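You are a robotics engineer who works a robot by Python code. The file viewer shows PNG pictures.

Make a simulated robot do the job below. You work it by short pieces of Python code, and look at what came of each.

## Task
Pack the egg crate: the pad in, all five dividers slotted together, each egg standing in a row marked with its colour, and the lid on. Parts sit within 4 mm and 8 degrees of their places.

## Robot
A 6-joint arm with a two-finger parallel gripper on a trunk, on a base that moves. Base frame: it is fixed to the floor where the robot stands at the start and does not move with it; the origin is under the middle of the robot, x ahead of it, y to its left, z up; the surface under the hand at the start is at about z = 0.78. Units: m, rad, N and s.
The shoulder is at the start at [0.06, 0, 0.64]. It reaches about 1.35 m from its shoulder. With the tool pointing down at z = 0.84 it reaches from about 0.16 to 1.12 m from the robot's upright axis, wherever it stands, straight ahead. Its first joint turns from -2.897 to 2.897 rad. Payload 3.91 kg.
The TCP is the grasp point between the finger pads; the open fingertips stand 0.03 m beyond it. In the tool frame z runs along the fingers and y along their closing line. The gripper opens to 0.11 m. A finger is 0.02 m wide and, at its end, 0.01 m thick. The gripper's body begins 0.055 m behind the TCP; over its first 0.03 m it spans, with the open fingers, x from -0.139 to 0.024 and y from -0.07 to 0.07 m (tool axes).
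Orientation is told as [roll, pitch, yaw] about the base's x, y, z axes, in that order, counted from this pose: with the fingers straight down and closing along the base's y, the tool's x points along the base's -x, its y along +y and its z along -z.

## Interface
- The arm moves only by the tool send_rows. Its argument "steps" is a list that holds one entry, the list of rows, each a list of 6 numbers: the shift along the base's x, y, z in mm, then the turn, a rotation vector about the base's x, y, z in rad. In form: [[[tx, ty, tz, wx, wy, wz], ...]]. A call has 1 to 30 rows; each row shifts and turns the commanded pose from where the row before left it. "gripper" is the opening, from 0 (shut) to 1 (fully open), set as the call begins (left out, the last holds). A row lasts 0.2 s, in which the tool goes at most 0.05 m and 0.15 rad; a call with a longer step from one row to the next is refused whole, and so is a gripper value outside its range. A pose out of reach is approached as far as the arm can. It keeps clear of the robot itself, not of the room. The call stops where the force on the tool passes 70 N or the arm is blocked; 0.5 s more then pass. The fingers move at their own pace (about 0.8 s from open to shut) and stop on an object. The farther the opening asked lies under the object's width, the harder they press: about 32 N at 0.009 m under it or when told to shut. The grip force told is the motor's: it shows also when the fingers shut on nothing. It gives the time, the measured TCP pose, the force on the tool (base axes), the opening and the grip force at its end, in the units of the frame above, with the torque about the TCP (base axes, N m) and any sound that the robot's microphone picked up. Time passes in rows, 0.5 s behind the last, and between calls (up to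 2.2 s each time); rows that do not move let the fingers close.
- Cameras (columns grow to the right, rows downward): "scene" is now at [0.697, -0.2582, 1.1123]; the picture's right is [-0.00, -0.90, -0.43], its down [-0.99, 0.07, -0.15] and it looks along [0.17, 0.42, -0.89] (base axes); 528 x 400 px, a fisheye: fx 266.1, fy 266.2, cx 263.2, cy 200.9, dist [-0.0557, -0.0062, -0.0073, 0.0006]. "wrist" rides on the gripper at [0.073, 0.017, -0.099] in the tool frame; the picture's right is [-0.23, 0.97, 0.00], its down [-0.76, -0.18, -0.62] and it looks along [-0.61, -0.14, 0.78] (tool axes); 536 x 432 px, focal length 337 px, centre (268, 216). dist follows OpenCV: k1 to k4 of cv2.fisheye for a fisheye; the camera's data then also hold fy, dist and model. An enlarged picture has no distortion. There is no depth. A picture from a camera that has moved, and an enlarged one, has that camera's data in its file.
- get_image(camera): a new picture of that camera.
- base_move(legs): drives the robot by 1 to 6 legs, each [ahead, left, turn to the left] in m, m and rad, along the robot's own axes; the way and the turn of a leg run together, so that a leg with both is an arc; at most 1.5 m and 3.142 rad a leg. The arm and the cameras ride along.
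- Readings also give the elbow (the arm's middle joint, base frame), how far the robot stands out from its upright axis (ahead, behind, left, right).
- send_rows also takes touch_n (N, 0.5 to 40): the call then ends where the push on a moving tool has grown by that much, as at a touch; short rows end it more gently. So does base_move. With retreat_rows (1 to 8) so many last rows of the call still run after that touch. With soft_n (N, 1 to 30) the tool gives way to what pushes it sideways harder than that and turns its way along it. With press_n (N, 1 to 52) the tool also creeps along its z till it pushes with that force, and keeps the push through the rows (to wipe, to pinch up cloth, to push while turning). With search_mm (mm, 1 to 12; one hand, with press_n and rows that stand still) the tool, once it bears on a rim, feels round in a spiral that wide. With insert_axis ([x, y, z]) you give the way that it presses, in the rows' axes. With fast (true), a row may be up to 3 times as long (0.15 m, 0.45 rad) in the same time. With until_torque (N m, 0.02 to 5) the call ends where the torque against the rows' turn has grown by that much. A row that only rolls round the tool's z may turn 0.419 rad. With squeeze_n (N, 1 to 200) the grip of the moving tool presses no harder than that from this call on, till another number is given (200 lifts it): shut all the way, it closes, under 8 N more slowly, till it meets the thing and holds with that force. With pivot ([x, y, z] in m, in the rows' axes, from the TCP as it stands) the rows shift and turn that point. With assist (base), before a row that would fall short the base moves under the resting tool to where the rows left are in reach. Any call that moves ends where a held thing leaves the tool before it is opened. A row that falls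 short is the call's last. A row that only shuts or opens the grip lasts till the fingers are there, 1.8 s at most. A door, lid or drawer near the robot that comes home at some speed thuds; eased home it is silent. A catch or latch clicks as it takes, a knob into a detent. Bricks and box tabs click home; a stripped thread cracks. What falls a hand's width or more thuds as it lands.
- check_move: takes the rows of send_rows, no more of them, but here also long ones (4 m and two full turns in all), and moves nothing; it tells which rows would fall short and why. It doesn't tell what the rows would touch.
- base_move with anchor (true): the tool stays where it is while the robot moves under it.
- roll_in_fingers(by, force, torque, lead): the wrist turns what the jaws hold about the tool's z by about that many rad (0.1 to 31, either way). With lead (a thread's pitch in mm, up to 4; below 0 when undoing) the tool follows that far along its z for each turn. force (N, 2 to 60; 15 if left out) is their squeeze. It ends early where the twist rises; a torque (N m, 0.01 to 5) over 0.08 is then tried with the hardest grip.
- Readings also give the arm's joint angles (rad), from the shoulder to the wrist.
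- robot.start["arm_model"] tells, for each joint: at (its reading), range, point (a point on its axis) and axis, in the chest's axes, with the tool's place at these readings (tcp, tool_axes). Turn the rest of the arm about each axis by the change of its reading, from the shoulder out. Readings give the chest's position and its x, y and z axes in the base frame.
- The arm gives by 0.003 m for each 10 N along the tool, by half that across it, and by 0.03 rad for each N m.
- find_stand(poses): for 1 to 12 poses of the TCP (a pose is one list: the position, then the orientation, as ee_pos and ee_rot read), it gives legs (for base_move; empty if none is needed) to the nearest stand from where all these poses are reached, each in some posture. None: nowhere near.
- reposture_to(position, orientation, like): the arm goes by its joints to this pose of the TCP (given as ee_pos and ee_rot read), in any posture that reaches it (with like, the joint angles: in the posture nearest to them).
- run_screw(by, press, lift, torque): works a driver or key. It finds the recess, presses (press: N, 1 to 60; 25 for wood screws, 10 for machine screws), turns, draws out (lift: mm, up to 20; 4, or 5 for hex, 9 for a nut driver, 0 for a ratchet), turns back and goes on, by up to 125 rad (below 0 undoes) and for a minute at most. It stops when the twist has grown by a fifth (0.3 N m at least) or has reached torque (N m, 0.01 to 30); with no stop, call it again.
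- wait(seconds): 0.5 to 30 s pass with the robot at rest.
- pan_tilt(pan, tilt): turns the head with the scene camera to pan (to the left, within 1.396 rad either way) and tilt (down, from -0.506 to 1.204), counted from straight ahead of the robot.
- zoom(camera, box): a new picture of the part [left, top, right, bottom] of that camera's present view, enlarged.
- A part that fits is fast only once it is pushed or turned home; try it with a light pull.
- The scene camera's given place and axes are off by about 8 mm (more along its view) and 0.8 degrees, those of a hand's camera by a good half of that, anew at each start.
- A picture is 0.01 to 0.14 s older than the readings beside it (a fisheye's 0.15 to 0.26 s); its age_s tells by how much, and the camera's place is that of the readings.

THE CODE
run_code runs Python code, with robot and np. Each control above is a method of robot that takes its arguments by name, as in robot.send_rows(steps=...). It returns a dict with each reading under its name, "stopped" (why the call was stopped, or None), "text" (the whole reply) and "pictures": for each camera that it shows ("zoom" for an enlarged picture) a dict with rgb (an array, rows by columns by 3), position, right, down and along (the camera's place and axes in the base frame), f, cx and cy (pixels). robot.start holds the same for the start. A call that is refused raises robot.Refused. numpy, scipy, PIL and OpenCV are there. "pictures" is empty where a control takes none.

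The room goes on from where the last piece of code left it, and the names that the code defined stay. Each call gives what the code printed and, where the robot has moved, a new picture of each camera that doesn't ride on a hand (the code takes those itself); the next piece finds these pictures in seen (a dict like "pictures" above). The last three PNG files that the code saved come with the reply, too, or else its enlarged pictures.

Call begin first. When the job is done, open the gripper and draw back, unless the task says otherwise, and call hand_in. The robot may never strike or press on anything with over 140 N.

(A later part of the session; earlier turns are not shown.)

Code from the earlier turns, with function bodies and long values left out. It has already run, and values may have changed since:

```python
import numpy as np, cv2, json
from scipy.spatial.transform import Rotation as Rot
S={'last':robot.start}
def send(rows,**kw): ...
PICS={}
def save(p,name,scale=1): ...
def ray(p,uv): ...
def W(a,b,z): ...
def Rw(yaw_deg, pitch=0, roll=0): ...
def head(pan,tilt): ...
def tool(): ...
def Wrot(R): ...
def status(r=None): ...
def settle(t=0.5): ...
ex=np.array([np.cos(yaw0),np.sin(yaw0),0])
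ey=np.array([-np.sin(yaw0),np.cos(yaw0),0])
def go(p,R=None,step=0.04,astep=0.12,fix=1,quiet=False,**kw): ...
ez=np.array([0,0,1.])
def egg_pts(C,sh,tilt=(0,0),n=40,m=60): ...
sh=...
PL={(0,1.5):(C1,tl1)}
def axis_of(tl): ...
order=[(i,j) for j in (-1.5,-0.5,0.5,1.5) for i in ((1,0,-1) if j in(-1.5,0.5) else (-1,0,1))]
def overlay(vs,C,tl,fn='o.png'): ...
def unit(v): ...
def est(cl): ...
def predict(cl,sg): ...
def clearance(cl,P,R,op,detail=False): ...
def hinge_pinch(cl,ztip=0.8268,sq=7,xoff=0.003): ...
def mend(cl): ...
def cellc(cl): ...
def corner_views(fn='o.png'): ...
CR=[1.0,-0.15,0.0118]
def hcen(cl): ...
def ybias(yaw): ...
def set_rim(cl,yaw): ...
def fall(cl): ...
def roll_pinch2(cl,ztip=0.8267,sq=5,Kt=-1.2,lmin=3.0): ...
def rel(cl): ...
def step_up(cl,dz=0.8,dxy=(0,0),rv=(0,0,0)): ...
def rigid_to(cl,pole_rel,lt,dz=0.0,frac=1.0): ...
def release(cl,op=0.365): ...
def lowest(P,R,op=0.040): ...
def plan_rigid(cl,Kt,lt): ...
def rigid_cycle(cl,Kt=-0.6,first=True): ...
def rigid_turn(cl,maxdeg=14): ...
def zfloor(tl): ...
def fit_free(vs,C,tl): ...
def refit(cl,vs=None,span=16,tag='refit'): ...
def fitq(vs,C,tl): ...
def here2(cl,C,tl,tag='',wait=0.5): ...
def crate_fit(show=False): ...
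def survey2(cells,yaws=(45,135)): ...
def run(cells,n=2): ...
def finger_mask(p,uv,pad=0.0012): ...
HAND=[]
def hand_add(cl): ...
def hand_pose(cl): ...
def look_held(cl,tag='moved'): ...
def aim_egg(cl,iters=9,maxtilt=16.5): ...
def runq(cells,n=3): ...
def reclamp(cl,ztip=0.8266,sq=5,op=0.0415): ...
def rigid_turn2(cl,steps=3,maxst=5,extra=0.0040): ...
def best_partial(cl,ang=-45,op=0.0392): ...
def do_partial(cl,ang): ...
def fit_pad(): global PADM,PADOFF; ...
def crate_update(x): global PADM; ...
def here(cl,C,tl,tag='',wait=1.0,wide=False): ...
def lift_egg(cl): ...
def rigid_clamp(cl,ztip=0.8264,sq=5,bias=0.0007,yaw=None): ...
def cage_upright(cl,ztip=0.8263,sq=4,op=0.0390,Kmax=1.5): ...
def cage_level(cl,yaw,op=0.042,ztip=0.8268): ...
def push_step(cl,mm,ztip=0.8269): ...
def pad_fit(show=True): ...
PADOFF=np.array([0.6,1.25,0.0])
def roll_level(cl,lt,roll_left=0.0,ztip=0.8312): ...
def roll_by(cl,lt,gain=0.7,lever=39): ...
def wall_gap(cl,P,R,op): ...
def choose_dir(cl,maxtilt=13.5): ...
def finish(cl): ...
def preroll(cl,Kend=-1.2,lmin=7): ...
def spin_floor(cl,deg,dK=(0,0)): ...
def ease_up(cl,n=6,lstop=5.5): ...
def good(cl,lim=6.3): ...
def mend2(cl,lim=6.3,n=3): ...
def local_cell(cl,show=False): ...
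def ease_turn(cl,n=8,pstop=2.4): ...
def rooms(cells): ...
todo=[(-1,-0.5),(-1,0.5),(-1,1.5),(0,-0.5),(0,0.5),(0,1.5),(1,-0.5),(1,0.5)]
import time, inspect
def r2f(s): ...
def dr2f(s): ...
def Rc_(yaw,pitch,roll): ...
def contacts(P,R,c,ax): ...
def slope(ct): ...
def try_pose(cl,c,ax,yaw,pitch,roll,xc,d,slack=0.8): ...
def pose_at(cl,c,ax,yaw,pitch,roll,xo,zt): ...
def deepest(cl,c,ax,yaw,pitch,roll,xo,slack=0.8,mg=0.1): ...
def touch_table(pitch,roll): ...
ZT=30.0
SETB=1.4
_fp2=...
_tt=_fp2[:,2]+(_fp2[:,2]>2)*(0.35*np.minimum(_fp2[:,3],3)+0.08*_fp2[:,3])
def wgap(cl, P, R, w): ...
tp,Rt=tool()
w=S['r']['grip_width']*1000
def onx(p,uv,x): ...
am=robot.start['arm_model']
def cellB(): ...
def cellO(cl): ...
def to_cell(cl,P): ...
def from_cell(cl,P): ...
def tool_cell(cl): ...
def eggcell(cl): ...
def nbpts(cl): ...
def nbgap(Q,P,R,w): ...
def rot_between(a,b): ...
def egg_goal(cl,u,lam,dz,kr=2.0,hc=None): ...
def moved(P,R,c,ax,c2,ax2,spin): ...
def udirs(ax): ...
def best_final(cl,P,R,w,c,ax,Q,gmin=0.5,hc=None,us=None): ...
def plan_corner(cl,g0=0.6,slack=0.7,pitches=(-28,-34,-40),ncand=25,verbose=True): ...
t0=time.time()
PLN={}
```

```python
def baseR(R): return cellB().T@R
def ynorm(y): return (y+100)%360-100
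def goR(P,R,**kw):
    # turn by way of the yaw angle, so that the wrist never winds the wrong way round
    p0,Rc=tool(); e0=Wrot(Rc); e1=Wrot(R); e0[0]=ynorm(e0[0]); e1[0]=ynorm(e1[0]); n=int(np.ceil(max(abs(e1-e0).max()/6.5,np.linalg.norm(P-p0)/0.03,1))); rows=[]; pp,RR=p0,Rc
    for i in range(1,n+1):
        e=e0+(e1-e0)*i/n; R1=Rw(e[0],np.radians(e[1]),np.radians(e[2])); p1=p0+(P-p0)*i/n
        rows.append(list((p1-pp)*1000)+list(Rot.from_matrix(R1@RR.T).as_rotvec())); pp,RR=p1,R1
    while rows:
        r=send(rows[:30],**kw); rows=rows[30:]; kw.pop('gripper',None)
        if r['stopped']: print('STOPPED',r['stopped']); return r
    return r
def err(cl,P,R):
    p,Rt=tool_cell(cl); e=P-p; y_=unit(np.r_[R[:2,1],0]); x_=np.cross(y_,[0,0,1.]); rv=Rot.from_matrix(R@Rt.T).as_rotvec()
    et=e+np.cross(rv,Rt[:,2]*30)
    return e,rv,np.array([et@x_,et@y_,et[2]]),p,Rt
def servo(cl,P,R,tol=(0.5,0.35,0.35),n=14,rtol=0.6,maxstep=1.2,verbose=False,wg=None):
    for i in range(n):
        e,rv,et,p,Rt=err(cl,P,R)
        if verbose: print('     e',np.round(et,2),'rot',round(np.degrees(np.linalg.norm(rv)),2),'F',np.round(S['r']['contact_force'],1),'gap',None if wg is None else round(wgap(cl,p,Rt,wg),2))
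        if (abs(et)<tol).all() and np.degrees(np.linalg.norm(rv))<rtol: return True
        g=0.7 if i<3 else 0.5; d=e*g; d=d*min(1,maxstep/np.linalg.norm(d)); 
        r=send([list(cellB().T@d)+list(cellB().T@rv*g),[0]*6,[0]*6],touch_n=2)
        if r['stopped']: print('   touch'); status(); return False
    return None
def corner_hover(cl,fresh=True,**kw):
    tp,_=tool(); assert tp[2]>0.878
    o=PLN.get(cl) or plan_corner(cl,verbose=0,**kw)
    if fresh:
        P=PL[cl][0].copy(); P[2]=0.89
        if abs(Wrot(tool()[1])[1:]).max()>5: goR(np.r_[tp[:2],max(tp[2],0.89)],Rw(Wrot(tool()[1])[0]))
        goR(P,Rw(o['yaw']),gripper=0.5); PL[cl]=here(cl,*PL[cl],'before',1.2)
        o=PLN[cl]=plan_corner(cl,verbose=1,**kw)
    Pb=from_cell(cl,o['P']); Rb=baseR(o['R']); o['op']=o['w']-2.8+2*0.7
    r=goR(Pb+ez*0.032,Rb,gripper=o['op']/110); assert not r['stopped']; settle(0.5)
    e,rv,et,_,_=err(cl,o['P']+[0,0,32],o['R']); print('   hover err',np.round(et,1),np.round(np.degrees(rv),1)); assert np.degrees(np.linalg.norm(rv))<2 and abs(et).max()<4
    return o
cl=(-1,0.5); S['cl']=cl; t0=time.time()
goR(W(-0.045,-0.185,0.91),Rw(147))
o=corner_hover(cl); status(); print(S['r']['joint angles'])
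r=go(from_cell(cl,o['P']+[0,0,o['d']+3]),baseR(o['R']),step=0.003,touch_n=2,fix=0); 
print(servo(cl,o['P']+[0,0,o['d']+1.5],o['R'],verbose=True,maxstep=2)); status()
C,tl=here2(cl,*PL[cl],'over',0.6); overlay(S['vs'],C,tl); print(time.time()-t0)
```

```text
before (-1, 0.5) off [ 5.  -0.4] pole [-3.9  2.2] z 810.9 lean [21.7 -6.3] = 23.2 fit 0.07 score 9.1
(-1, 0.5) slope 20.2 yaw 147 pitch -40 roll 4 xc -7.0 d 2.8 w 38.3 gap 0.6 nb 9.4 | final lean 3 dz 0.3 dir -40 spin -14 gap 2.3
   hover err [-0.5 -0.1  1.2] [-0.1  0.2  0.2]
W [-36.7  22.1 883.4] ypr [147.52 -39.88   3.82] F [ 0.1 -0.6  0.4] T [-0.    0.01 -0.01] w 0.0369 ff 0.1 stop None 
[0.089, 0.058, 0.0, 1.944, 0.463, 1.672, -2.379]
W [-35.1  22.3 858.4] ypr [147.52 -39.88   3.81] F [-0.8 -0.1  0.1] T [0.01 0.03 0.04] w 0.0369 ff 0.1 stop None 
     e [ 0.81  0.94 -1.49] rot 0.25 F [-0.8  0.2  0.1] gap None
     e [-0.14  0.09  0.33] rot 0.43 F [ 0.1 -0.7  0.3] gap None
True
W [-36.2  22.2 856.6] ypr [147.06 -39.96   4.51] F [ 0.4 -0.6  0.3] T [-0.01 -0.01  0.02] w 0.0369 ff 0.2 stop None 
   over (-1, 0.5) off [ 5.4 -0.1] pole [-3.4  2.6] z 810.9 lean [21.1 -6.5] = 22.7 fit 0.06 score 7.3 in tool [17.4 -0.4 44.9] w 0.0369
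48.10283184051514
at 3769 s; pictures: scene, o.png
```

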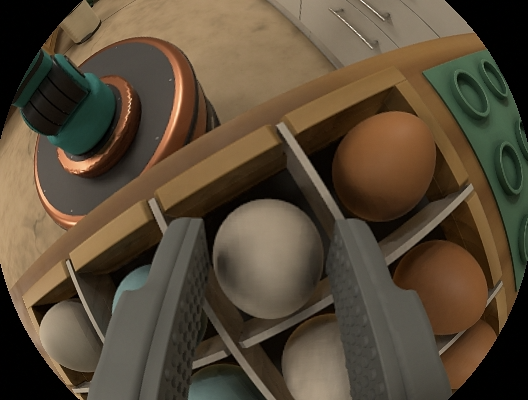

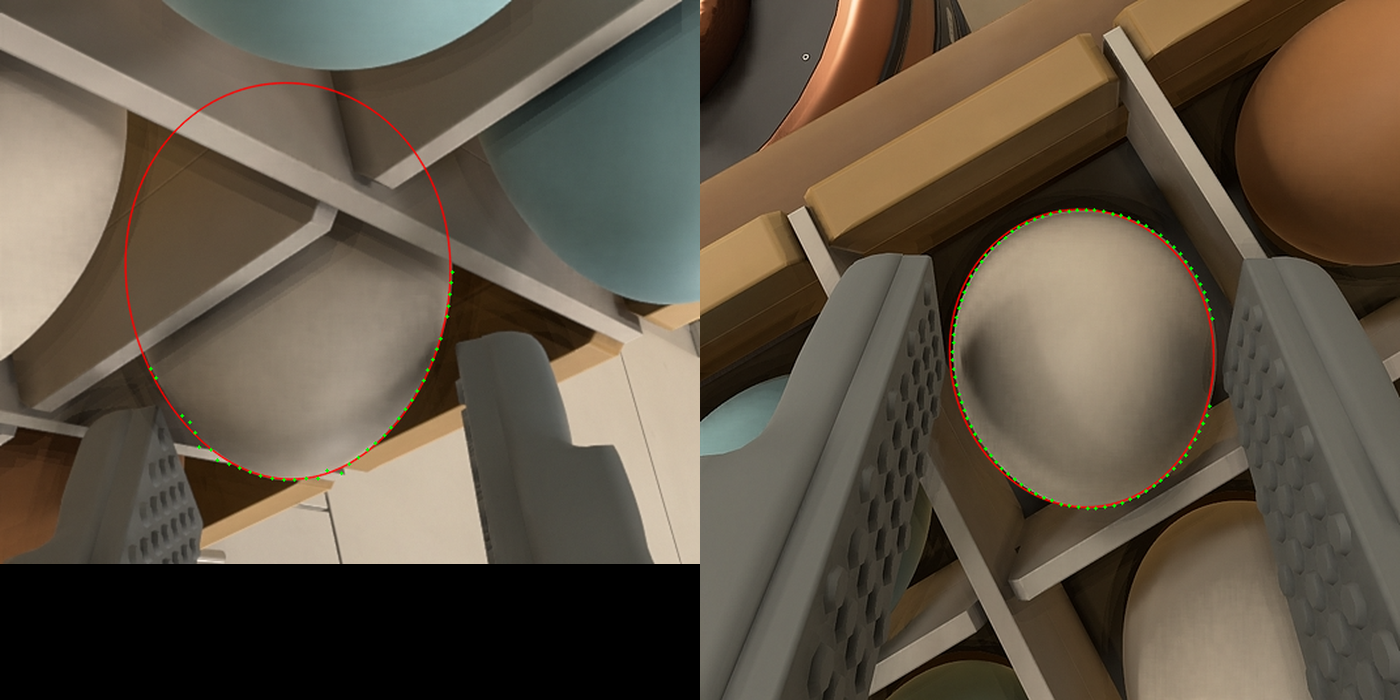

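```python
def corner_down(cl,o,verbose=True):
    wg=o['op']+2.8
    for h in list(np.arange(o['d']-0.2,0.6,-1.3))+[0]:
        r=servo(cl,o['P']+[0,0,h],o['R'],tol=(0.6,0.45,0.6) if h else (0.6,0.45,0.35),rtol=0.9,n=6,verbose=verbose,wg=wg,maxstep=1.1)
        if r is False: return False
    return True
def show_grip(cl):
    c,ax=eggcell(cl); P,R=tool_cell(cl); ct=contacts(P,R,c,ax)
    print('   model width %.1f read %.1f slope %.1f'%(ct[1][0]-ct[0][0],S['r']['grip_width']*1000,slope(ct)),'s',np.round([(k[1]-c)@ax for k in ct],1),'gap %.1f'%wgap(cl,P,R,S['r']['grip_width']*1000+2.8))
t0=time.time()
ok=corner_down(cl,o); status()
if ok:
    send([[0]*6]*9,gripper=0,squeeze_n=5.5); status()
    PL[cl]=here2(cl,*PL[cl],'clamped',0.6); show_grip(cl); overlay(S['vs'],*PL[cl])
print(time.time()-t0)
```

```text
e [ 0.04  0.08 -1.24] rot 0.44 F [ 0.6 -0.4  0.3] gap 2.14
     e [-0.31  0.64 -1.2 ] rot 0.35 F [0.6 0.2 0.1] gap 1.65
     e [-0.61 -0.66 -0.1 ] rot 0.17 F [-0.4  0.4 -0.1] gap 1.73
     e [-0.05 -0.1  -0.1 ] rot 0.16 F [-1.1 -0.3 -0.4] gap 1.83
     e [-0.05 -0.1  -1.4 ] rot 0.16 F [-1.1 -0.3 -0.4] gap 1.83
     e [ 0.1   0.15 -0.24] rot 0.17 F [ 0.1  0.1 -0.4] gap 1.32
     e [ 0.1   0.15 -1.55] rot 0.17 F [ 0.1  0.1 -0.4] gap 1.32
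     e [-0.26 -0.37 -0.51] rot 0.34 F [-0.3 -0.5 -0.4] gap 0.72
     e [-0.07 -0.4  -0.41] rot 0.19 F [-0.4 -0.1  0. ] gap 0.63
     e [-0.15 -0.34 -0.41] rot 0.19 F [0.4 0.2 0.1] gap 0.72
     e [ 0.45  0.27 -0.31] rot 0.37 F [-0.5  0.5 -0.3] gap 0.71
W [-35.5  22.1 852.8] ypr [147.81 -40.12   4.13] F [-0.7  0.3 -0.3] T [-0.02  0.05 -0.05] w 0.0369 ff 0.1 stop None 
W [-35.1  22.1 852.8] ypr [147.77 -40.2    4.18] F [-0.5 -0.1  0.4] T [-0.01  0.04  0.  ] w 0.0356 ff 6.8 stop None 
   clamped (-1, 0.5) off [5.6 0.1] pole [-3.5  3. ] z 811.0 lean [22. -7.] = 23.7 fit 0.05 score 7.1 in tool [14.6 -0.1 42.5] w 0.0356
   model width 38.1 read 35.6 slope 20.2 s [14.2 13. ] gap 0.8
40.68531107902527
at 3778 s; pictures: scene, o.png
```

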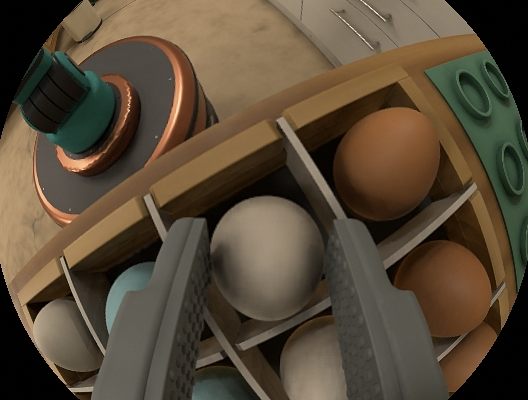

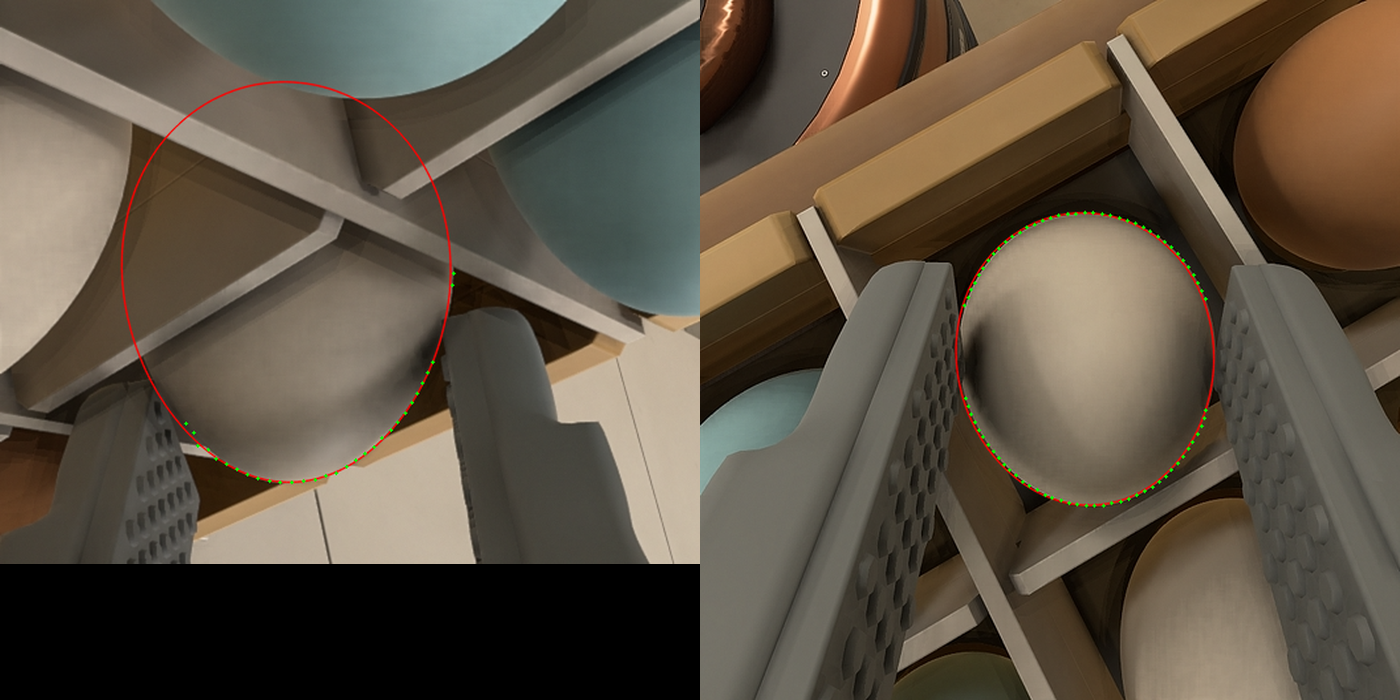

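```python
t0=time.time()
HAND.clear(); hand_add(cl)
send([[0,0,1.0,0,0,0]]*3+[[0]*6]*2); status()
PL[cl]=here2(cl,*hand_pose(cl),'lifted',0.5); show_grip(cl); print(time.time()-t0)
```

```text
W [-35.   22.1 855.6] ypr [147.78 -40.15   4.18] F [ 0.3  0.6 -1.2] T [0.   0.   0.01] w 0.0356 ff 6.8 stop None 
   lifted (-1, 0.5) off [5.7 0. ] pole [-3.4  2.9] z 813.8 lean [22.  -6.8] = 23.7 fit 0.05 score 7.1 in tool [14.7  0.  42.5] w 0.0356
   model width 38.1 read 35.6 slope 20.3 s [14.3 12.9] gap 1.9
14.525840759277344
at 3780 s; pictures: scene, 11704_zoom.png, 11707_zoom.png
```

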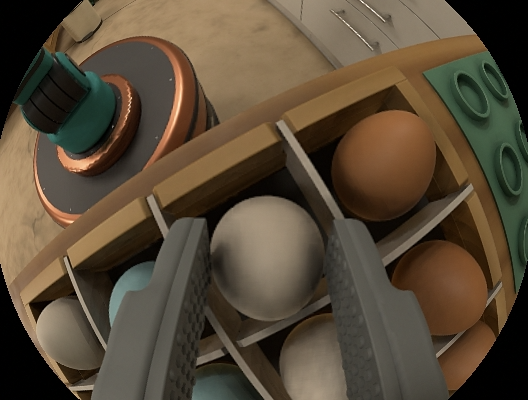

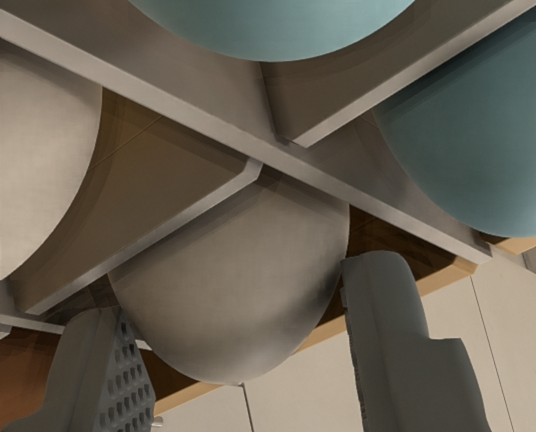

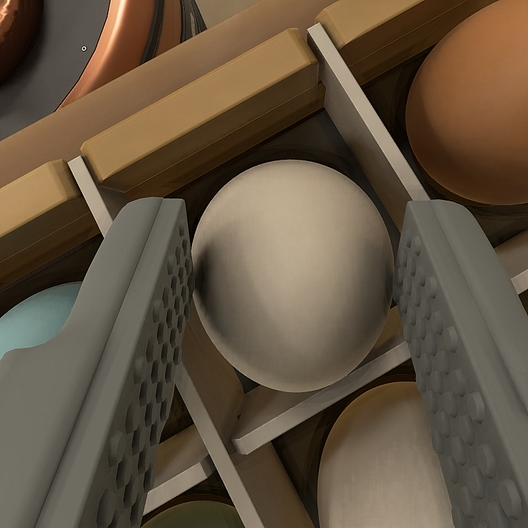

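```python
_eq=egg_pts(np.zeros(3),sh,np.zeros(2),200,1)*1000; _er=np.hypot(_eq[:,0],_eq[:,1]); _ezz=_eq[:,2]
def lowest(c,ax): return c[2]+(_ezz*ax[2]-_er*np.hypot(*ax[:2])).min()
def held(cl):
    P,R=tool_cell(cl); loc=np.median([h[0] for h in HAND],0)*1000; la=unit(np.median([h[1] for h in HAND],0)); return P+R@loc,R@la,P,R
def goal_tool(cl,G,lift=0.0):
    c,ax,P,R=held(cl); c2,a2=egg_goal(cl,G['u'],G['lam'],0,kr=G['kr'],hc=G['hc']); c2[2]+=G['floor']+G['dz']+lift-lowest(c2,a2)
    P2,R2=moved(P,R,c,ax,c2,a2,0); y0=np.degrees(np.arctan2(R2[1,1],R2[0,1]))
    if 'y' not in G: G['y']=np.degrees(np.arctan2(*moved(P,R,c,ax,c2,a2,G['spin'])[1][1::-1,1]))
    return moved(P,R,c,ax,c2,a2,(G['y']-y0+180)%360-180)
def tell(cl,G,tag=''):
    c,ax,P,R=held(cl); K=(c-2.5*ax)[:2]-G['hc']
    print('   %s lean %s K %s over floor %.2f gap(open) %.1f w %.1f Fz %.1f'%(tag,np.round(np.degrees(ax[:2]),1),np.round(K,2),lowest(c,ax)-G['floor'],wgap(cl,P,R,S['r']['grip_width']*1000+2.8+3.2),S['r']['grip_width']*1000,S['r']['contact_force'][2]))
def make_goal(cl,c0,ax0,kr=2.0):
    c,ax,P,R=held(cl); Q=nbpts(cl); Q=Q[Q[:,2]>822]; hc=hcen(cl)-cellc(cl); K=(c0-2.5*ax0)[:2]-hc; r_=np.hypot(*K)
    hc=hc+K/r_*np.clip(r_-2.3,-0.8,0.8)*0.5
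    f=best_final(cl,P,R,S['r']['grip_width']*1000+3.0,c,ax,Q,hc=hc); assert f is not None
    G=dict(lam=f[1],dz=f[2],u=f[3],spin=f[4],hc=hc,kr=kr,floor=lowest(c0,ax0))
    print('   rest K',np.round(K,2),'floor',round(G['floor'],2),'goal lean',f[1],'dz',f[2],'dir',np.round(f[3],2),'spin',round(f[4]),'gap',round(f[5],1)); return G
def turn_held(cl,G,lift=2.5):
    c,ax,P,R=held(cl); P2,R2=goal_tool(cl,G,lift); loc=(c-2.5*ax-P)@R; K1=P+R@loc; K2=P2+R2@loc; rv=Rot.from_matrix(R2@R.T).as_rotvec(); n=int(np.ceil(np.degrees(np.linalg.norm(rv))/1.6))+1
    wg=S['r']['grip_width']*1000+2.8; Q=nbpts(cl); path=[]
    for i in range(1,n+1):
        Ri=Rot.from_rotvec(rv*i/n).as_matrix()@R; Pi=K1+(K2-K1)*i/n-Ri@loc; path.append((Pi,Ri))
    g=min(wgap(cl,p_,r_,wg) for p_,r_ in path); nb=min(nbgap(Q,p_,r_,wg) for p_,r_ in path); print('   path gap %.1f nb %.1f rows %d'%(g,nb,n)); assert g>0.7 and nb>1.2
    rows=[]; pp=P
    for Pi,Ri in path: rows.append(list(cellB().T@(Pi-pp))+list(cellB().T@rv/n)); pp=Pi
    r=send(rows+[[0]*6]*2,touch_n=2.5)
    if r['stopped']: print('   touch while turning'); status(); return False
    return True
def relook(cl,tag):
    Cp,tlp=hand_pose(cl); C,tl=here2(cl,Cp,tlp,tag,0.6); e,sc=fitq(S['vs'],C,tl); dev=np.degrees(np.linalg.norm(axis_of(tl)-axis_of(tlp))); dc=np.linalg.norm(C-Cp)*1000
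    print('      dev %.1f deg %.1f mm fit %.2f'%(dev,dc,e))
    if e<0.125: PL[cl]=(C,tl); hand_add(cl)
    PL[cl]=hand_pose(cl); return dev,dc,e
t0=time.time()
tp,Rt=tool(); c0,ax0=eggcell(cl); c0=c0-[0,0,2.8]
hand_add(cl); G=make_goal(cl,c0,ax0)
ok=turn_held(cl,G); status(); relook(cl,'turned'); tell(cl,G); overlay(S['vs'],*PL[cl]); print(time.time()-t0)
```

```text
rest K [2.67 0.22] floor 787.52 goal lean 3 dz 0.3 dir [ 0.77 -0.64] spin -15 gap 2.6
   path gap -1.0 nb 77.3 rows 18
Traceback (most recent call last):
  File "code216", line 38, in <module>
    ok=turn_held(cl,G); status(); relook(cl,'turned'); tell(cl,G); overlay(S['vs'],*PL[cl]); print(time.time()-t0)
  File "code216", line 24, in turn_held
    g=min(wgap(cl,p_,r_,wg) for p_,r_ in path); nb=min(nbgap(Q,p_,r_,wg) for p_,r_ in path); print('   path gap %.1f nb %.1f rows %d'%(g,nb,n)); assert g>0.7 and nb>1.2
                                                                                                                                                        ^^^^^^^^^^^^^^^^
AssertionError
at 3780 s; pictures: none, as the robot has not moved
```

```python
cc_=c0+[0,0,2.8]; O_=PL[cl][0]-cellB().T@cc_/1000; q_=(cellc(cl)+56*np.array(cl))/1000; org=O_-ex*q_[0]-ey*q_[1]; print(org)
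```

```text
[0.5961 0.0115 0.    ]
at 3780 s; pictures: none, as the robot has not moved
```

```python
cr_,axr_=cc_-[0,0,2.8],ax0
c0=np.array([0.5961,0.0115,0.0]); status()
t0=time.time()
print(np.round(np.array([h[0] for h in HAND])*1000,2))
GOAL=make_goal(cl,cr_,axr_)
ok=turn_held(cl,GOAL); status(); relook(cl,'turned'); tell(cl,GOAL); overlay(S['vs'],*PL[cl]); print(time.time()-t0)
```

```text
W [-35.   22.1 855.6] ypr [147.78 -40.15   4.17] F [ 0.4 -0.9 -1.1] T [-0.   -0.07 -0.02] w 0.0356 ff 6.7 stop None 
[[14.62 -0.05 42.49]
 [14.65  0.02 42.49]]
   rest K [2.67 0.22] floor 787.52 goal lean 3 dz 0.3 dir [ 0.77 -0.64] spin -15 gap 2.6
   path gap 2.1 nb 11.7 rows 18
W [-52.4  25.1 858.5] ypr [135.69 -19.87  -1.97] F [-0.5  0.6 -1.1] T [-0.04  0.02  0.02] w 0.0356 ff 7.2 stop None 
   turned (-1, 0.5) off [ 4.1 -1.8] pole [ 3.2 -1. ] z 813.6 lean [ 2.3 -1.7] = 2.9 fit 0.06 score 7.8 in tool [14.7  0.2 42.5] w 0.0356
      dev 0.4 deg 0.4 mm fit 0.06
    lean [ 2.1 -1.9] K [ 1.87 -1.61] over floor 2.40 gap(open) 3.4 w 35.6 Fz -1.1
18.881675243377686
at 3785 s; pictures: scene, o.png
```

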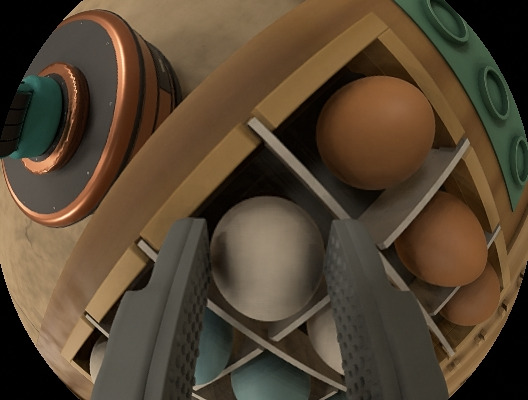

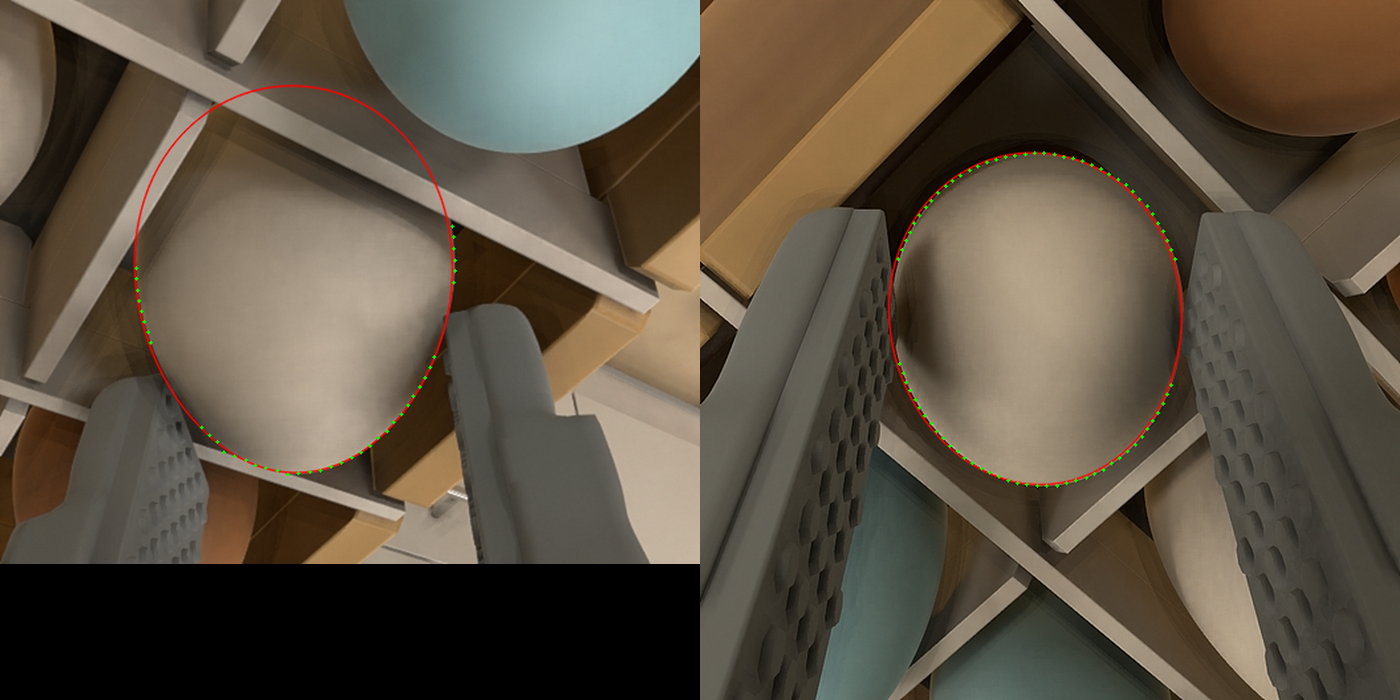

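```python
def set_down(cl,G,verbose=True):
    for lift in (1.1,0.0):
        P2,R2=goal_tool(cl,G,lift); c,ax,P,R=held(cl); loc=(c-2.5*ax-P)@R
        for i in range(10):
            c,ax,P,R=held(cl); e=(P2+R2@loc)-(P+R@loc); rv=Rot.from_matrix(R2@R.T).as_rotvec(); an=np.degrees(np.linalg.norm(rv))
            if verbose: print('     e',np.round(e,2),'rot',round(an,2),'F',np.round(S['r']['contact_force'],1))
            if np.hypot(*e[:2])<(0.5 if lift else 0.4) and (abs(e[2])<0.5 if lift else -0.25<e[2]<0.4) and an<0.9: break
            g=0.7 if i<2 else 0.5; d=e*g; d=d*min(1,1.0/np.linalg.norm(d)); rv=rv*g*(an>0.5); d=d-np.cross(rv,R@loc)
            r=send([list(cellB().T@d)+list(cellB().T@rv),[0]*6,[0]*6],touch_n=2)
            if r['stopped']: print('   touch'); status(); tell(cl,G,'touch'); return
    tell(cl,G,'down')
def let_go(cl):
    c,ax,P,R=held(cl); w=S['r']['grip_width']*1000; g=wgap(cl,P,R,w+2.8+3.3); assert g>0.15,g
    PL[cl]=hand_pose(cl)
    send([[0]*6]*4,gripper=(w+3.3)/110); status()
    r=send([[0,0,1.5,0,0,0]]*3+[[0,0,4,0,0,0]]*7,touch_n=2.5); assert not r['stopped']
    C,tl=PL[cl]; C=C.copy(); C[2]=0.812
    P=C.copy(); P[2]=0.89; tp,Rt=tool(); goR(P,Rw(ynorm(Wrot(Rt)[0])),gripper=0.5)
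    PL[cl]=here(cl,C,tl,'free',wait=1.0,wide=True); save(np.zeros((8,8,3),np.uint8),'o.png')
t0=time.time()
GOAL['kr']=1.8
set_down(cl,GOAL); let_go(cl); print(good(cl),time.time()-t0)
```

```text
e [-0.49  0.45 -1.  ] rot 0.24 F [ 0.2  0.2 -1.1]
     e [-0.49 -0.62  0.2 ] rot 0.24 F [ 0.2  0.  -0.8]
     e [0.04 0.27 0.21] rot 0.26 F [-0.3  0.7 -1. ]
     e [ 0.04  0.27 -0.89] rot 0.26 F [-0.3  0.7 -1. ]
     e [ 0.64 -0.06 -0.81] rot 0.26 F [0.4 0.1 0.1]
     e [-0.01 -0.33 -0.79] rot 0.21 F [-0.6 -0.7  0.2]
   touch
W [-52.5  25.2 857.2] ypr [135.69 -19.87  -2.02] F [-0.3 -0.   0.8] T [ 0.02 -0.02  0.03] w 0.0356 ff 7.0 stop stopped in row 3: the force on the tool changed by as much as was asked; the commanded pose now lies on the row's line, as far along as the tool got 
   touch lean [ 2.1 -1.9] K [ 1.72 -1.37] over floor 1.08 gap(open) 2.5 w 35.6 Fz 0.8
W [-53.1  25.5 857.1] ypr [135.68 -19.88  -1.96] F [ 0.3  0.9 -0.3] T [-0.02  0.03 -0.01] w 0.0392 ff 0.0 stop None 
   free (-1, 0.5) off [ 5.2 -1.3] pole [ 2.5 -0.5] z 812.1 lean [ 6.6 -1.8] = 6.9 fit 0.07 score 9.3
False 43.188384771347046
at 3795 s; pictures: scene, o.png
```

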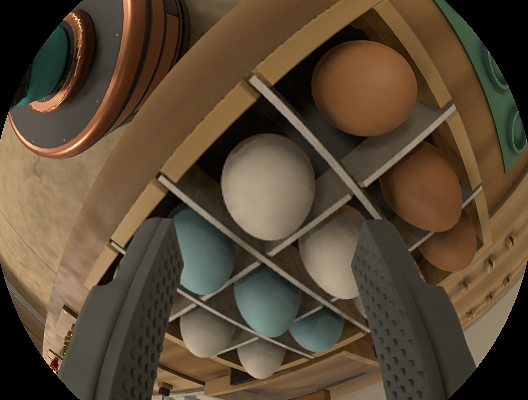

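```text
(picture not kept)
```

```python
def abort(cl):
    w=S['r']['grip_width']*1000; P,R=tool_cell(cl)
    if S['r']['finger_force']>1.0:
        print('   abort: gap',round(wgap(cl,P,R,w+6),1)); send([[0]*6]*4,gripper=(w+3.2)/110)
    send([[0,0,1.5,0,0,0]]*3+[[0,0,4,0,0,0]]*7,touch_n=2.5)
    C,tl=PL[cl]; P=C.copy(); P[2]=0.89; goR(P,Rw(ynorm(Wrot(tool()[1])[0])),gripper=0.5)
    PL[cl]=here(cl,C,tl,'free',wait=1.0,wide=True); save(np.zeros((8,8,3),np.uint8),'o.png')
def corner_pass(cl,sq=5.5,kr=1.7,verbose=False,**kw):
    S['cl']=cl; print('=====',cl)
    o=corner_hover(cl,**kw)
    r=go(from_cell(cl,o['P']+[0,0,o['d']+3]),baseR(o['R']),step=0.003,touch_n=2,fix=0,quiet=True)
    if r['stopped'] or servo(cl,o['P']+[0,0,o['d']+1.5],o['R'],maxstep=2,verbose=verbose) is False: abort(cl); return False
    if not corner_down(cl,o,verbose):
        e,rv,et,p,Rt=err(cl,o['P'],o['R']); print('   touched with',np.round(et,2),'left')
        if et[2]<-1.3: abort(cl); return False
    status(); send([[0]*6]*9,gripper=0,squeeze_n=sq); status(); w0=S['r']['grip_width']
    PL[cl]=here2(cl,*PL[cl],'clamped',0.6); show_grip(cl); cr,axr=eggcell(cl); HAND.clear(); hand_add(cl)
    send([[0,0,1.0,0,0,0]]*2+[[0]*6]*2); status()
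    if S['r']['grip_width']<w0-0.0009: print('   slips'); abort(cl); return False
    send([[0,0,0.9,0,0,0]]+[[0]*6]*2)
    PL[cl]=here2(cl,*hand_pose(cl),'lifted',0.5); hand_add(cl)
    if np.linalg.norm(HAND[0][0]-HAND[1][0])>0.0007: HAND.pop(0)
    if eggcell(cl)[0][2]<cr[2]+1.0: print('   not lifted'); abort(cl); return False
    G=S['G']=make_goal(cl,cr,axr,kr); G['floor']=788.3
    if not turn_held(cl,G,lift=2.2): return False
    dev,dc,e=relook(cl,'turned')
    if e<0.125 and (dev>2 or dc>0.9): HAND[:]=HAND[-1:]; PL[cl]=hand_pose(cl); turn_held(cl,G,lift=2.2); relook(cl,'again')
    set_down(cl,G,verbose); let_go(cl); return True
t0=time.time()
print(corner_pass((0,0.5)),time.time()-t0)
```

```text
===== (0, 0.5)
   before (0, 0.5) off [ 5.3 -0.7] pole [-3.   2.1] z 810.9 lean [20.3 -6.9] = 21.9 fit 0.06 score 8.8
(0, 0.5) slope 19.8 yaw 147 pitch -34 roll 4 xc -7.0 d 2.5 w 38.2 gap 0.7 nb 10.3 | final lean 3 dz 0.3 dir -40 spin -8 gap 1.5
   hover err [-1.3 -1.9  1.3] [ 0.   0.  -0.2]
W [ 17.2  23.2 854.1] ypr [147.83 -33.87   3.76] F [ 1.1 -0.4  0.4] T [ 0.02 -0.    0.01] w 0.0369 ff 0.1 stop None 
W [ 16.6  23.  854.2] ypr [147.82 -33.92   3.77] F [ 0.6  0.9 -0.1] T [ 0.02 -0.03 -0.01] w 0.0355 ff 6.2 stop None 
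   clamped (0, 0.5) off [ 5.2 -0.4] pole [-2.7  2.5] z 811.2 lean [19.3 -7.1] = 21.0 fit 0.07 score 6.7 in tool [13.9 -0.6 42.5] w 0.0355
   model width 38.3 read 35.5 slope 19.3 s [13.5 13.1] gap 0.7
W [ 17.3  23.9 856.4] ypr [147.8  -33.89   3.82] F [ 0.7  0.5 -0.2] T [-0.01 -0.02 -0.02] w 0.0353 ff 5.8 stop None 
   lifted (0, 0.5) off [ 4.9 -0.5] pole [-3.3  2.4] z 814.0 lean [19.9 -6.9] = 21.5 fit 0.07 score 7.0 in tool [14.   0.2 42.6] w 0.0353
   rest K [ 2.3  -0.87] floor 787.68 goal lean 3 dz 0.3 dir [ 0.77 -0.64] spin -14 gap 1.8
   path gap 2.5 nb 3.0 rows 16
   turned (0, 0.5) off [ 4.3 -1.4] pole [ 3.3 -0.6] z 814.5 lean [ 2.5 -1.9] = 3.1 fit 0.05 score 8.0 in tool [14.1  0.2 42.6] w 0.0353
      dev 0.2 deg 0.2 mm fit 0.05
   down lean [ 2.3 -2. ] K [ 1.18 -1.1 ] over floor 0.30 gap(open) 1.6 w 35.3 Fz 1.0
W [  1.9  28.2 856. ] ypr [134.83 -15.82  -0.86] F [-0.6 -0.6 -0.1] T [-0.02  0.03 -0.05] w 0.0382 ff 0.0 stop None 
   free (0, 0.5) off [ 5.1 -1.4] pole [2.1 0.6] z 812.0 lean [ 7.5 -5.1] = 9.1 fit 0.06 score 9.4
True 168.37478709220886
at 3831 s; pictures: scene, o.png
```

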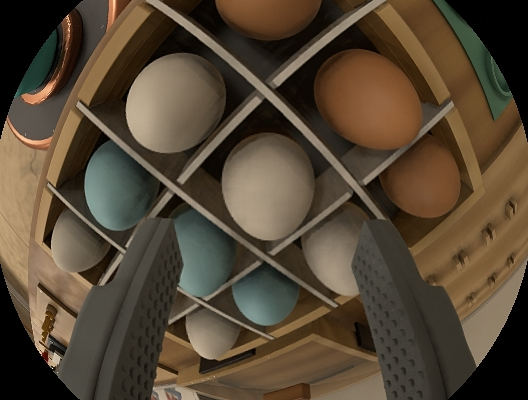

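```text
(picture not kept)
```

```python
t0=time.time()
for cl in [(0,-0.5),(1,0.5)]:
    ok=corner_pass(cl,kr=2.3); print(ok,time.time()-t0)
    if not ok: break
```

```text
===== (0, -0.5)
   before (0, -0.5) off [5.6 1.5] pole [-1.9  4.6] z 810.9 lean [18.  -7.7] = 20.0 fit 0.06 score 8.6
(0, -0.5) slope 20.0 yaw 147 pitch -40 roll 0 xc -5.0 d 3.1 w 38.7 gap 0.6 nb 5.7 | final lean 3 dz 0.3 dir -40 spin -5 gap 1.7
   hover err [-0.3  0.9  0.1] [0. 0. 0.]
W [ 18.4 -34.1 852.7] ypr [147.49 -40.16   0.07] F [-0.1 -0.  -0.1] T [0.   0.02 0.  ] w 0.0376 ff 0.0 stop None 
W [ 18.2 -34.1 852.5] ypr [147.76 -39.76  -0.38] F [-1.   0.5  0.4] T [-0.01  0.03  0.03] w 0.036 ff 4.8 stop None 
   clamped (0, -0.5) off [5.6 1.9] pole [-1.7  5.3] z 811.0 lean [17.8 -8.3] = 20.0 fit 0.05 score 7.1 in tool [15.1  0.3 41.4] w 0.036
   model width 38.7 read 36.0 slope 19.7 s [13.8 11.8] gap 1.1
W [ 17.7 -34.5 854.4] ypr [147.78 -39.75  -0.41] F [ 0.3  0.3 -1. ] T [-0.04  0.03 -0.01] w 0.036 ff 5.0 stop None 
   lifted (0, -0.5) off [5.2 1.9] pole [-2.2  5.2] z 813.5 lean [18.  -7.9] = 20.1 fit 0.06 score 7.4 in tool [15.2  0.4 41.5] w 0.036
   rest K [2.11 1.45] floor 787.43 goal lean 3 dz 0.3 dir [ 0.77 -0.64] spin -6 gap 1.5
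   path gap 2.2 nb 5.8 rows 13
   turned (0, -0.5) off [ 5.  -0.8] pole [ 3.9 -0.2] z 815.0 lean [ 2.6 -1.5] = 3.0 fit 0.07 score 7.4 in tool [15.2  0.5 41.4] w 0.036
      dev 0.5 deg 0.2 mm fit 0.07
   down lean [ 2.4 -1.8] K [ 1.4  -1.56] over floor 0.26 gap(open) 1.2 w 36.1 Fz 0.3
W [  4.2 -31.8 856.2] ypr [143.36 -22.83  -3.45] F [ 0.1 -0.2  0.5] T [-0.01  0.05  0.02] w 0.0386 ff 0.1 stop None 
   free (0, -0.5) off [ 5.8 -0.9] pole [ 3.1 -0.5] z 812.1 lean [ 6.4 -1. ] = 6.5 fit 0.06 score 8.9
True 169.3566915988922
===== (1, 0.5)
   before (1, 0.5) off [5.3 0.5] pole [-3.   3.2] z 810.9 lean [20.1 -6.6] = 21.7 fit 0.06 score 9.1
(1, 0.5) slope 19.8 yaw 141 pitch -40 roll 4 xc -6.0 d 3.4 w 38.9 gap 0.7 nb 5.7 | final lean 3 dz 0.3 dir -40 spin -2 gap 1.2
   hover err [-1.2 -1.2  0.2] [-0.4  0.  -0.4]
W [ 74.8  22.1 852.3] ypr [141.84 -39.79   4.04] F [ 0.1  0.1 -0.6] T [-0.03  0.02  0.01] w 0.0369 ff 0.2 stop None 
W [ 75.   22.7 852.2] ypr [141.78 -39.81   4.11] F [ 0.8 -0.1 -0.3] T [-0.   -0.02  0.  ] w 0.0355 ff 4.8 stop None 
   clamped (1, 0.5) off [5.8 1.6] pole [-2.2  4.5] z 811.0 lean [19.4 -7. ] = 21.0 fit 0.05 score 6.5 in tool [15.1 -0.2 41.1] w 0.0355
   model width 38.9 read 35.5 slope 19.2 s [13.3 11.6] gap 1.0
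W [ 74.5  22.5 852.9] ypr [141.8  -39.79   4.09] F [ 0.6 -0.7 -0.6] T [ 0.   -0.01  0.01] w 0.0355 ff 4.8 stop None 
   lifted (1, 0.5) off [5.7 1.3] pole [-2.3  4.1] z 813.8 lean [19.3 -6.9] = 20.9 fit 0.04 score 7.1 in tool [15.1 -0.2 41.1] w 0.0355
   rest K [2.88 0.47] floor 787.46 goal lean 3 dz 0.3 dir [ 0.77 -0.64] spin -3 gap 1.7
   path gap 2.4 nb 5.4 rows 13
   turned (1, 0.5) off [3.8 0.2] pole [2.7 0.9] z 814.4 lean [ 2.7 -1.5] = 3.1 fit 0.06 score 7.6 in tool [15.2  0.3 41.1] w 0.0355
      dev 0.6 deg 0.3 mm fit 0.06
   touch
W [ 60.2  25.3 856. ] ypr [142.38 -22.64  -2.98] F [-0.2 -0.2  0. ] T [-0.02  0.01 -0.04] w 0.0355 ff 4.9 stop stopped in row 3: the force on the tool changed by as much as was asked; the commanded pose now lies on the row's line, as far along as the tool got 
   touch lean [ 2.3 -2. ] K [ 1.71 -1.12] over floor 0.30 gap(open) 1.7 w 35.5 Fz 0.0
W [ 60.4  24.8 855.8] ypr [142.28 -22.9   -2.8 ] F [0.3 0.7 0.2] T [ 0.    0.   -0.01] w 0.0386 ff 0.5 stop None 
   free (1, 0.5) off [ 5.1 -0.3] pole [2.8 0.3] z 812.1 lean [ 5.5 -1.5] = 5.8 fit 0.08 score 9.2
True 330.07711362838745
at 3903 s; pictures: scene, o.png
```

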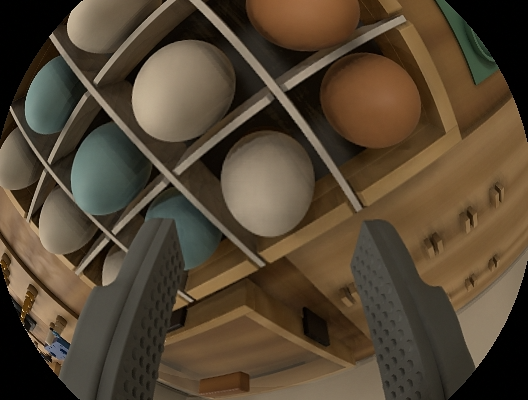

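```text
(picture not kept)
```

```python
def ynorm(y): return (y+178)%360-178
def rowsR(p0,Rc,P,R,st=6.5):
    e0=Wrot(Rc); e1=Wrot(R); e0[0]=ynorm(e0[0]); e1[0]=ynorm(e1[0]); n=int(np.ceil(max(abs(e1-e0).max()/st,1))); rows=[]; pp,RR=p0,Rc
    for i in range(1,n+1):
        e=e0+(e1-e0)*i/n; R1=Rw(e[0],np.radians(e[1]),np.radians(e[2])); p1=p0+(P-p0)*i/n
        rows.append(list(map(float,list((p1-pp)*1000)+list(Rot.from_matrix(R1@RR.T).as_rotvec())))); pp,RR=p1,R1
    return rows
tp,Rt=tool(); goR(np.r_[tp[:2],0.91],Rw(90)); goR(W(0,0,0.91),Rw(0)); status(); print(S['r']['joint angles'])
tp,Rt=tool()
for cl in [(-1,-0.5),(0,1.5),(-1,1.5),(1,-0.5)]:
    o=PLN[cl]; P1=PL[cl][0].copy(); P1[2]=0.89; R1=Rw(o['yaw']); rows=rowsR(tp,Rt,P1,R1,20)+rowsR(P1,R1,from_cell(cl,o['P']),baseR(o['R']),10)
    print(cl,o['yaw'],robot.check_move(steps=[rows])['text'][:400])
```

```text
W [ -0.1  -0.2 910.1] ypr [ 0.06 -0.04 -0.18] F [ 0.3 -0.1 -0.2] T [-0.03 -0.    0.02] w 0.055 ff 0.0 stop None 
[-0.023, -0.084, 0.0, 1.953, -0.003, 1.269, 0.412]
(-1, -0.5) 213.0 would fall short: row 13 (row 13: the arm would meet the robot's body; short by 0.003 m and 0.052 rad; no clear posture reaches the last pose from here; it does with the base 0.071 m ahead and 0.071 to the left; it does with the tool turned by [0.175, -0.157, -0.122] rad about the base axes; with assist the robot looks for a place from which the rows are in reach)
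(0, 1.5) 213.0 would fall short: row 8, 9, 10, 11, 12, 13 (row 8: joint 6 at its end (1 is at the shoulder); short by 0.003 m and 0.087 rad; no clear posture reaches the last pose from here; it does with the base 0.212 m ahead and 0.212 to the left; it does with the tool turned by [0.332, -0.314, -0.262] rad about the base axes; with assist the robot looks for a place from which the rows are in reach)
(-1, 1.5) 309.0 every row is in reach
(1, -0.5) 315.0 every row is in reach
at 3909 s; pictures: scene
```

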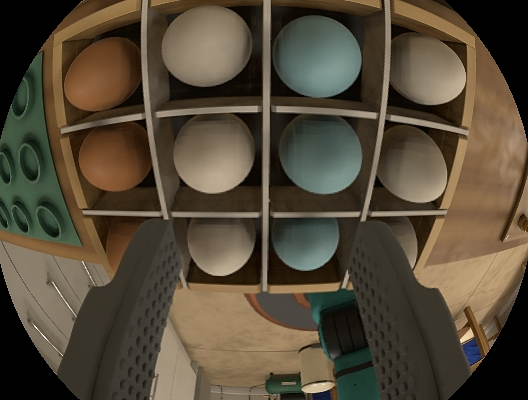

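```python
t0=time.time()
for cl in [(1,-0.5),(-1,1.5)]:
    ok=corner_pass(cl,kr=2.2,pitches=(-28,-34),g0=0.8); print(ok,time.time()-t0)
    if not ok: break
```

```text
===== (1, -0.5)
   before (1, -0.5) off [1.2 3.2] pole [ 4.7 -1.1] z 812.1 lean [-8.6 10.5] = 13.7 fit 0.07 score 9.7
(1, -0.5) slope 15.6 yaw 309 pitch -34 roll 0 xc -3.0 d 3.9 w 40.0 gap 0.8 nb 5.5 | final lean 3 dz 0.8 dir 140 spin 0 gap 0.7
   hover err [-0.   0.   0.1] [ 0.3 -0.   0. ]
W [ 51.1 -18.  852.8] ypr [-49.72 -33.67  -0.52] F [0.4 0.1 0.4] T [ 0.03 -0.03  0.02] w 0.0384 ff 0.0 stop None 
W [ 51.  -18.1 852.7] ypr [-49.7  -33.66  -0.55] F [0.2 0.7 0.4] T [ 0.05 -0.02 -0.02] w 0.0374 ff 3.1 stop None 
   clamped (1, -0.5) off [0.6 3.3] pole [ 4.3 -1. ] z 811.9 lean [-8.9 10.5] = 13.9 fit 0.1 score 7.7 in tool [15.4  0.4 38.8] w 0.0374
   model width 39.9 read 37.4 slope 16.1 s [10.6 10.2] gap 0.8
W [ 51.6 -18.  855.2] ypr [-49.68 -33.65  -0.58] F [-0.1 -0.5 -0.4] T [ 0.05  0.04 -0.01] w 0.0374 ff 3.2 stop None 
   lifted (1, -0.5) off [2.2 3.9] pole [ 5.8 -0.4] z 814.8 lean [-8.8 10.5] = 13.8 fit 0.1 score 8.0 in tool [15.4  0.6 38.8] w 0.0374
   rest K [-1.72  1.43] floor 788.26 goal lean 3 dz 0.8 dir [-0.77  0.64] spin 6 gap 0.8
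   path gap 2.5 nb 9.4 rows 9
   turned (1, -0.5) off [0.7 2.9] pole [1.7 2.2] z 814.7 lean [-2.4  1.9] = 3.0 fit 0.11 score 8.5 in tool [15.5  0.5 38.9] w 0.0374
      dev 0.1 deg 0.1 mm fit 0.10
   down lean [-2.3  1.9] K [-1.56  1.62] over floor 0.74 gap(open) 0.6 w 37.4 Fz 0.3
W [ 56.3 -25.2 854.2] ypr [-44.13 -22.84  -0.36] F [-0.  -0.8  0.4] T [-0.02 -0.01  0.  ] w 0.0401 ff 0.1 stop None 
   free (1, -0.5) off [1.9 2.7] pole [3.7 2.4] z 812.2 lean [-4.4  0.6] = 4.4 fit 0.07 score 9.6
True 179.03587102890015
===== (-1, 1.5)
   before (-1, 1.5) off [0.8 2.7] pole [ 3.5 -2.3] z 812.1 lean [-6.5 12. ] = 13.8 fit 0.09 score 9.4
(-1, 1.5) slope 15.9 yaw 309 pitch -34 roll 0 xc -6.0 d 5.1 w 40.3 gap 0.9 nb 14.2 | final lean 3 dz 0.3 dir 119 spin 0 gap 0.6
   hover err [ 0.2 -2.  -0.5] [-0.2  0.2 -0.1]
   touch
W [-63.1  96.4 852.7] ypr [-50.35 -33.53   0.01] F [-0.4 -0.4  0.5] T [-0.01 -0.02 -0.01] w 0.0379 ff 0.1 stop stopped in row 2: the force on the tool changed by as much as was asked; the commanded pose now lies on the row's line, as far along as the tool got 
   touched with [ 0.79  0.09 -0.97] left
W [-63.1  96.4 852.7] ypr [-50.35 -33.53   0.01] F [-0.4 -0.4  0.5] T [-0.01 -0.02 -0.01] w 0.0379 ff 0.1 stop stopped in row 2: the force on the tool changed by as much as was asked; the commanded pose now lies on the row's line, as far along as the tool got 
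W [-62.7  96.  852.9] ypr [-50.33 -33.55  -0.01] F [-0.6  0.3  1.5] T [ 0.01 -0.02  0.  ] w 0.0368 ff 4.5 stop None 
   clamped (-1, 1.5) off [1.1 3. ] pole [ 3.6 -2.1] z 812.0 lean [-5.9 12.3] = 13.8 fit 0.09 score 6.4 in tool [12.7  0.2 40.6] w 0.0368
   model width 39.6 read 36.8 slope 18.0 s [10.  12.3] gap 1.7
W [-62.7  95.9 855.5] ypr [-50.28 -33.65  -0.13] F [ 0.2 -0.4  0.3] T [-0.    0.01  0.  ] w 0.0347 ff 3.3 stop None 
   slips
   abort: gap 2.3
   free (-1, 1.5) off [2. 3.] pole [ 5.2 -1.2] z 812.1 lean [-7.7 10.3] = 13.0 fit 0.09 score 9.3
False 286.13665223121643
at 3980 s; pictures: scene, o.png
```

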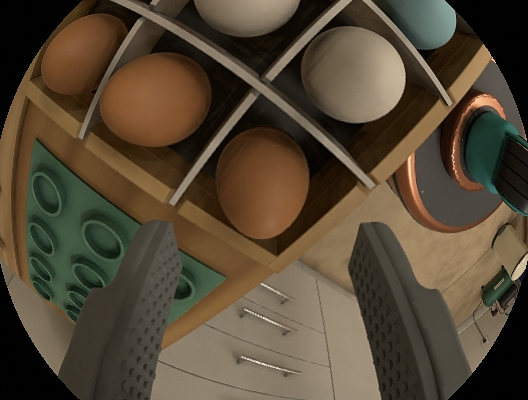

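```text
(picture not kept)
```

```python
t0=time.time()
tp,Rt=tool(); goR(np.r_[tp[:2],0.92],Rw(0))
print(CR); x=crate_fit(False); print(x, time.time()-t0)
```

```text
[np.float64(1.8240328269683843), np.float64(0.06201919812623525), np.float64(-0.009703861691998756)]
crate [ 2.5506 -0.0688 -0.0194] size 0.02 n 42 res 0.12
[ 2.5506 -0.0688 -0.0194] 12.45595121383667
at 3985 s; pictures: scene, o.png
```

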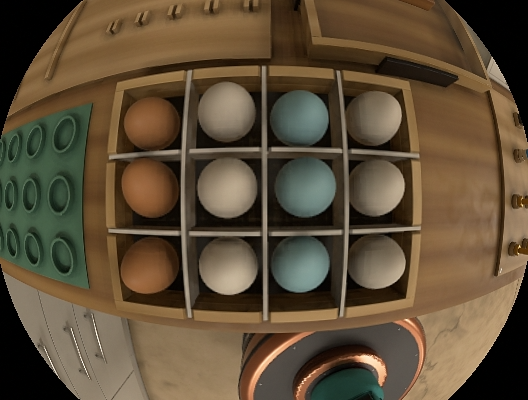

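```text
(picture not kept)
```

```python
t0=time.time()
CR[:]=list(x); PADM=list(np.array(x)+PADOFF)
head(0,0.54); go(W(0,0,0.90),Rw(0),fix=0,quiet=True,gripper=0.8)
GV=survey2(order); fit_pad(); print(time.time()-t0)
```

```text
(-1, -1.5) lean [ 4.7 -9. ] = 10.3 | in crate [ 2.6 -2.1] = 3.3 | K [ 1.2 -1.5] 1.96 fit 0.06
(-1, -0.5) lean [19.4  5.1] = 20.5 | in crate [4.9 2.3] = 5.4 | K [1.8 1.1] 2.1 fit 0.06
(-1, 0.5) lean [ 6.  -5.1] = 7.9 | in crate [ 4.  -1.8] = 4.4 | K [ 2.7 -1.7] 3.21 fit 0.05
(-1, 1.5) lean [-8.7 11.1] = 14.2 | in crate [0.1 5. ] = 5.0 | K [0.8 3.1] 3.19 fit 0.07
(0, -1.5) lean [ 7.1 -2. ] = 7.4 | in crate [ 3.8 -0.1] = 3.8 | K [ 2.2 -0.6] 2.22 fit 0.08
(0, -0.5) lean [ 6.1 -3.1] = 6.9 | in crate [ 3.8 -1.5] = 4.1 | K [ 2.4 -1.8] 2.99 fit 0.05
(0, 0.5) lean [ 7.6 -7.5] = 10.7 | in crate [ 3.8 -2.3] = 4.5 | K [ 2.3 -2.1] 3.12 fit 0.05
(0, 1.5) lean [21.  4.] = 21.9 | in crate [5.  2.5] = 5.5 | K [1.9 1.3] 2.3 fit 0.06
(1, -1.5) lean [ 4.1 -8.3] = 9.3 | in crate [ 2.8 -2.3] = 3.6 | K [ 1.5 -2. ] 2.52 fit 0.06
(1, -0.5) lean [-5.   0.8] = 5.1 | in crate [-2.   1.7] = 2.6 | K [-2.   0.8] 2.15 fit 0.08
(1, 0.5) lean [ 6.  -1.9] = 6.3 | in crate [ 3.9 -0.8] = 4.0 | K [ 2.6 -1.4] 2.92 fit 0.06
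(1, 1.5) lean [-3.8  2. ] = 4.3 | in crate [-1.6  2.8] = 3.2 | K [-1.5  1.7] 2.33 fit 0.07
pad [ 3.1957  0.3628 -0.017   2.5211] rel crate [0.6451 0.4315 0.0024] res [-0.33 -0.35  0.53  0.58 -0.01  0.39  0.29 -0.39 -0.15 -0.2   0.03  0.49  0.44]
261.6288800239563
at 4052 s; pictures: scene, o.png
```

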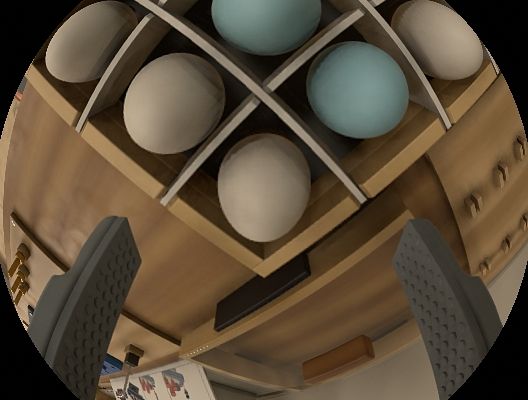

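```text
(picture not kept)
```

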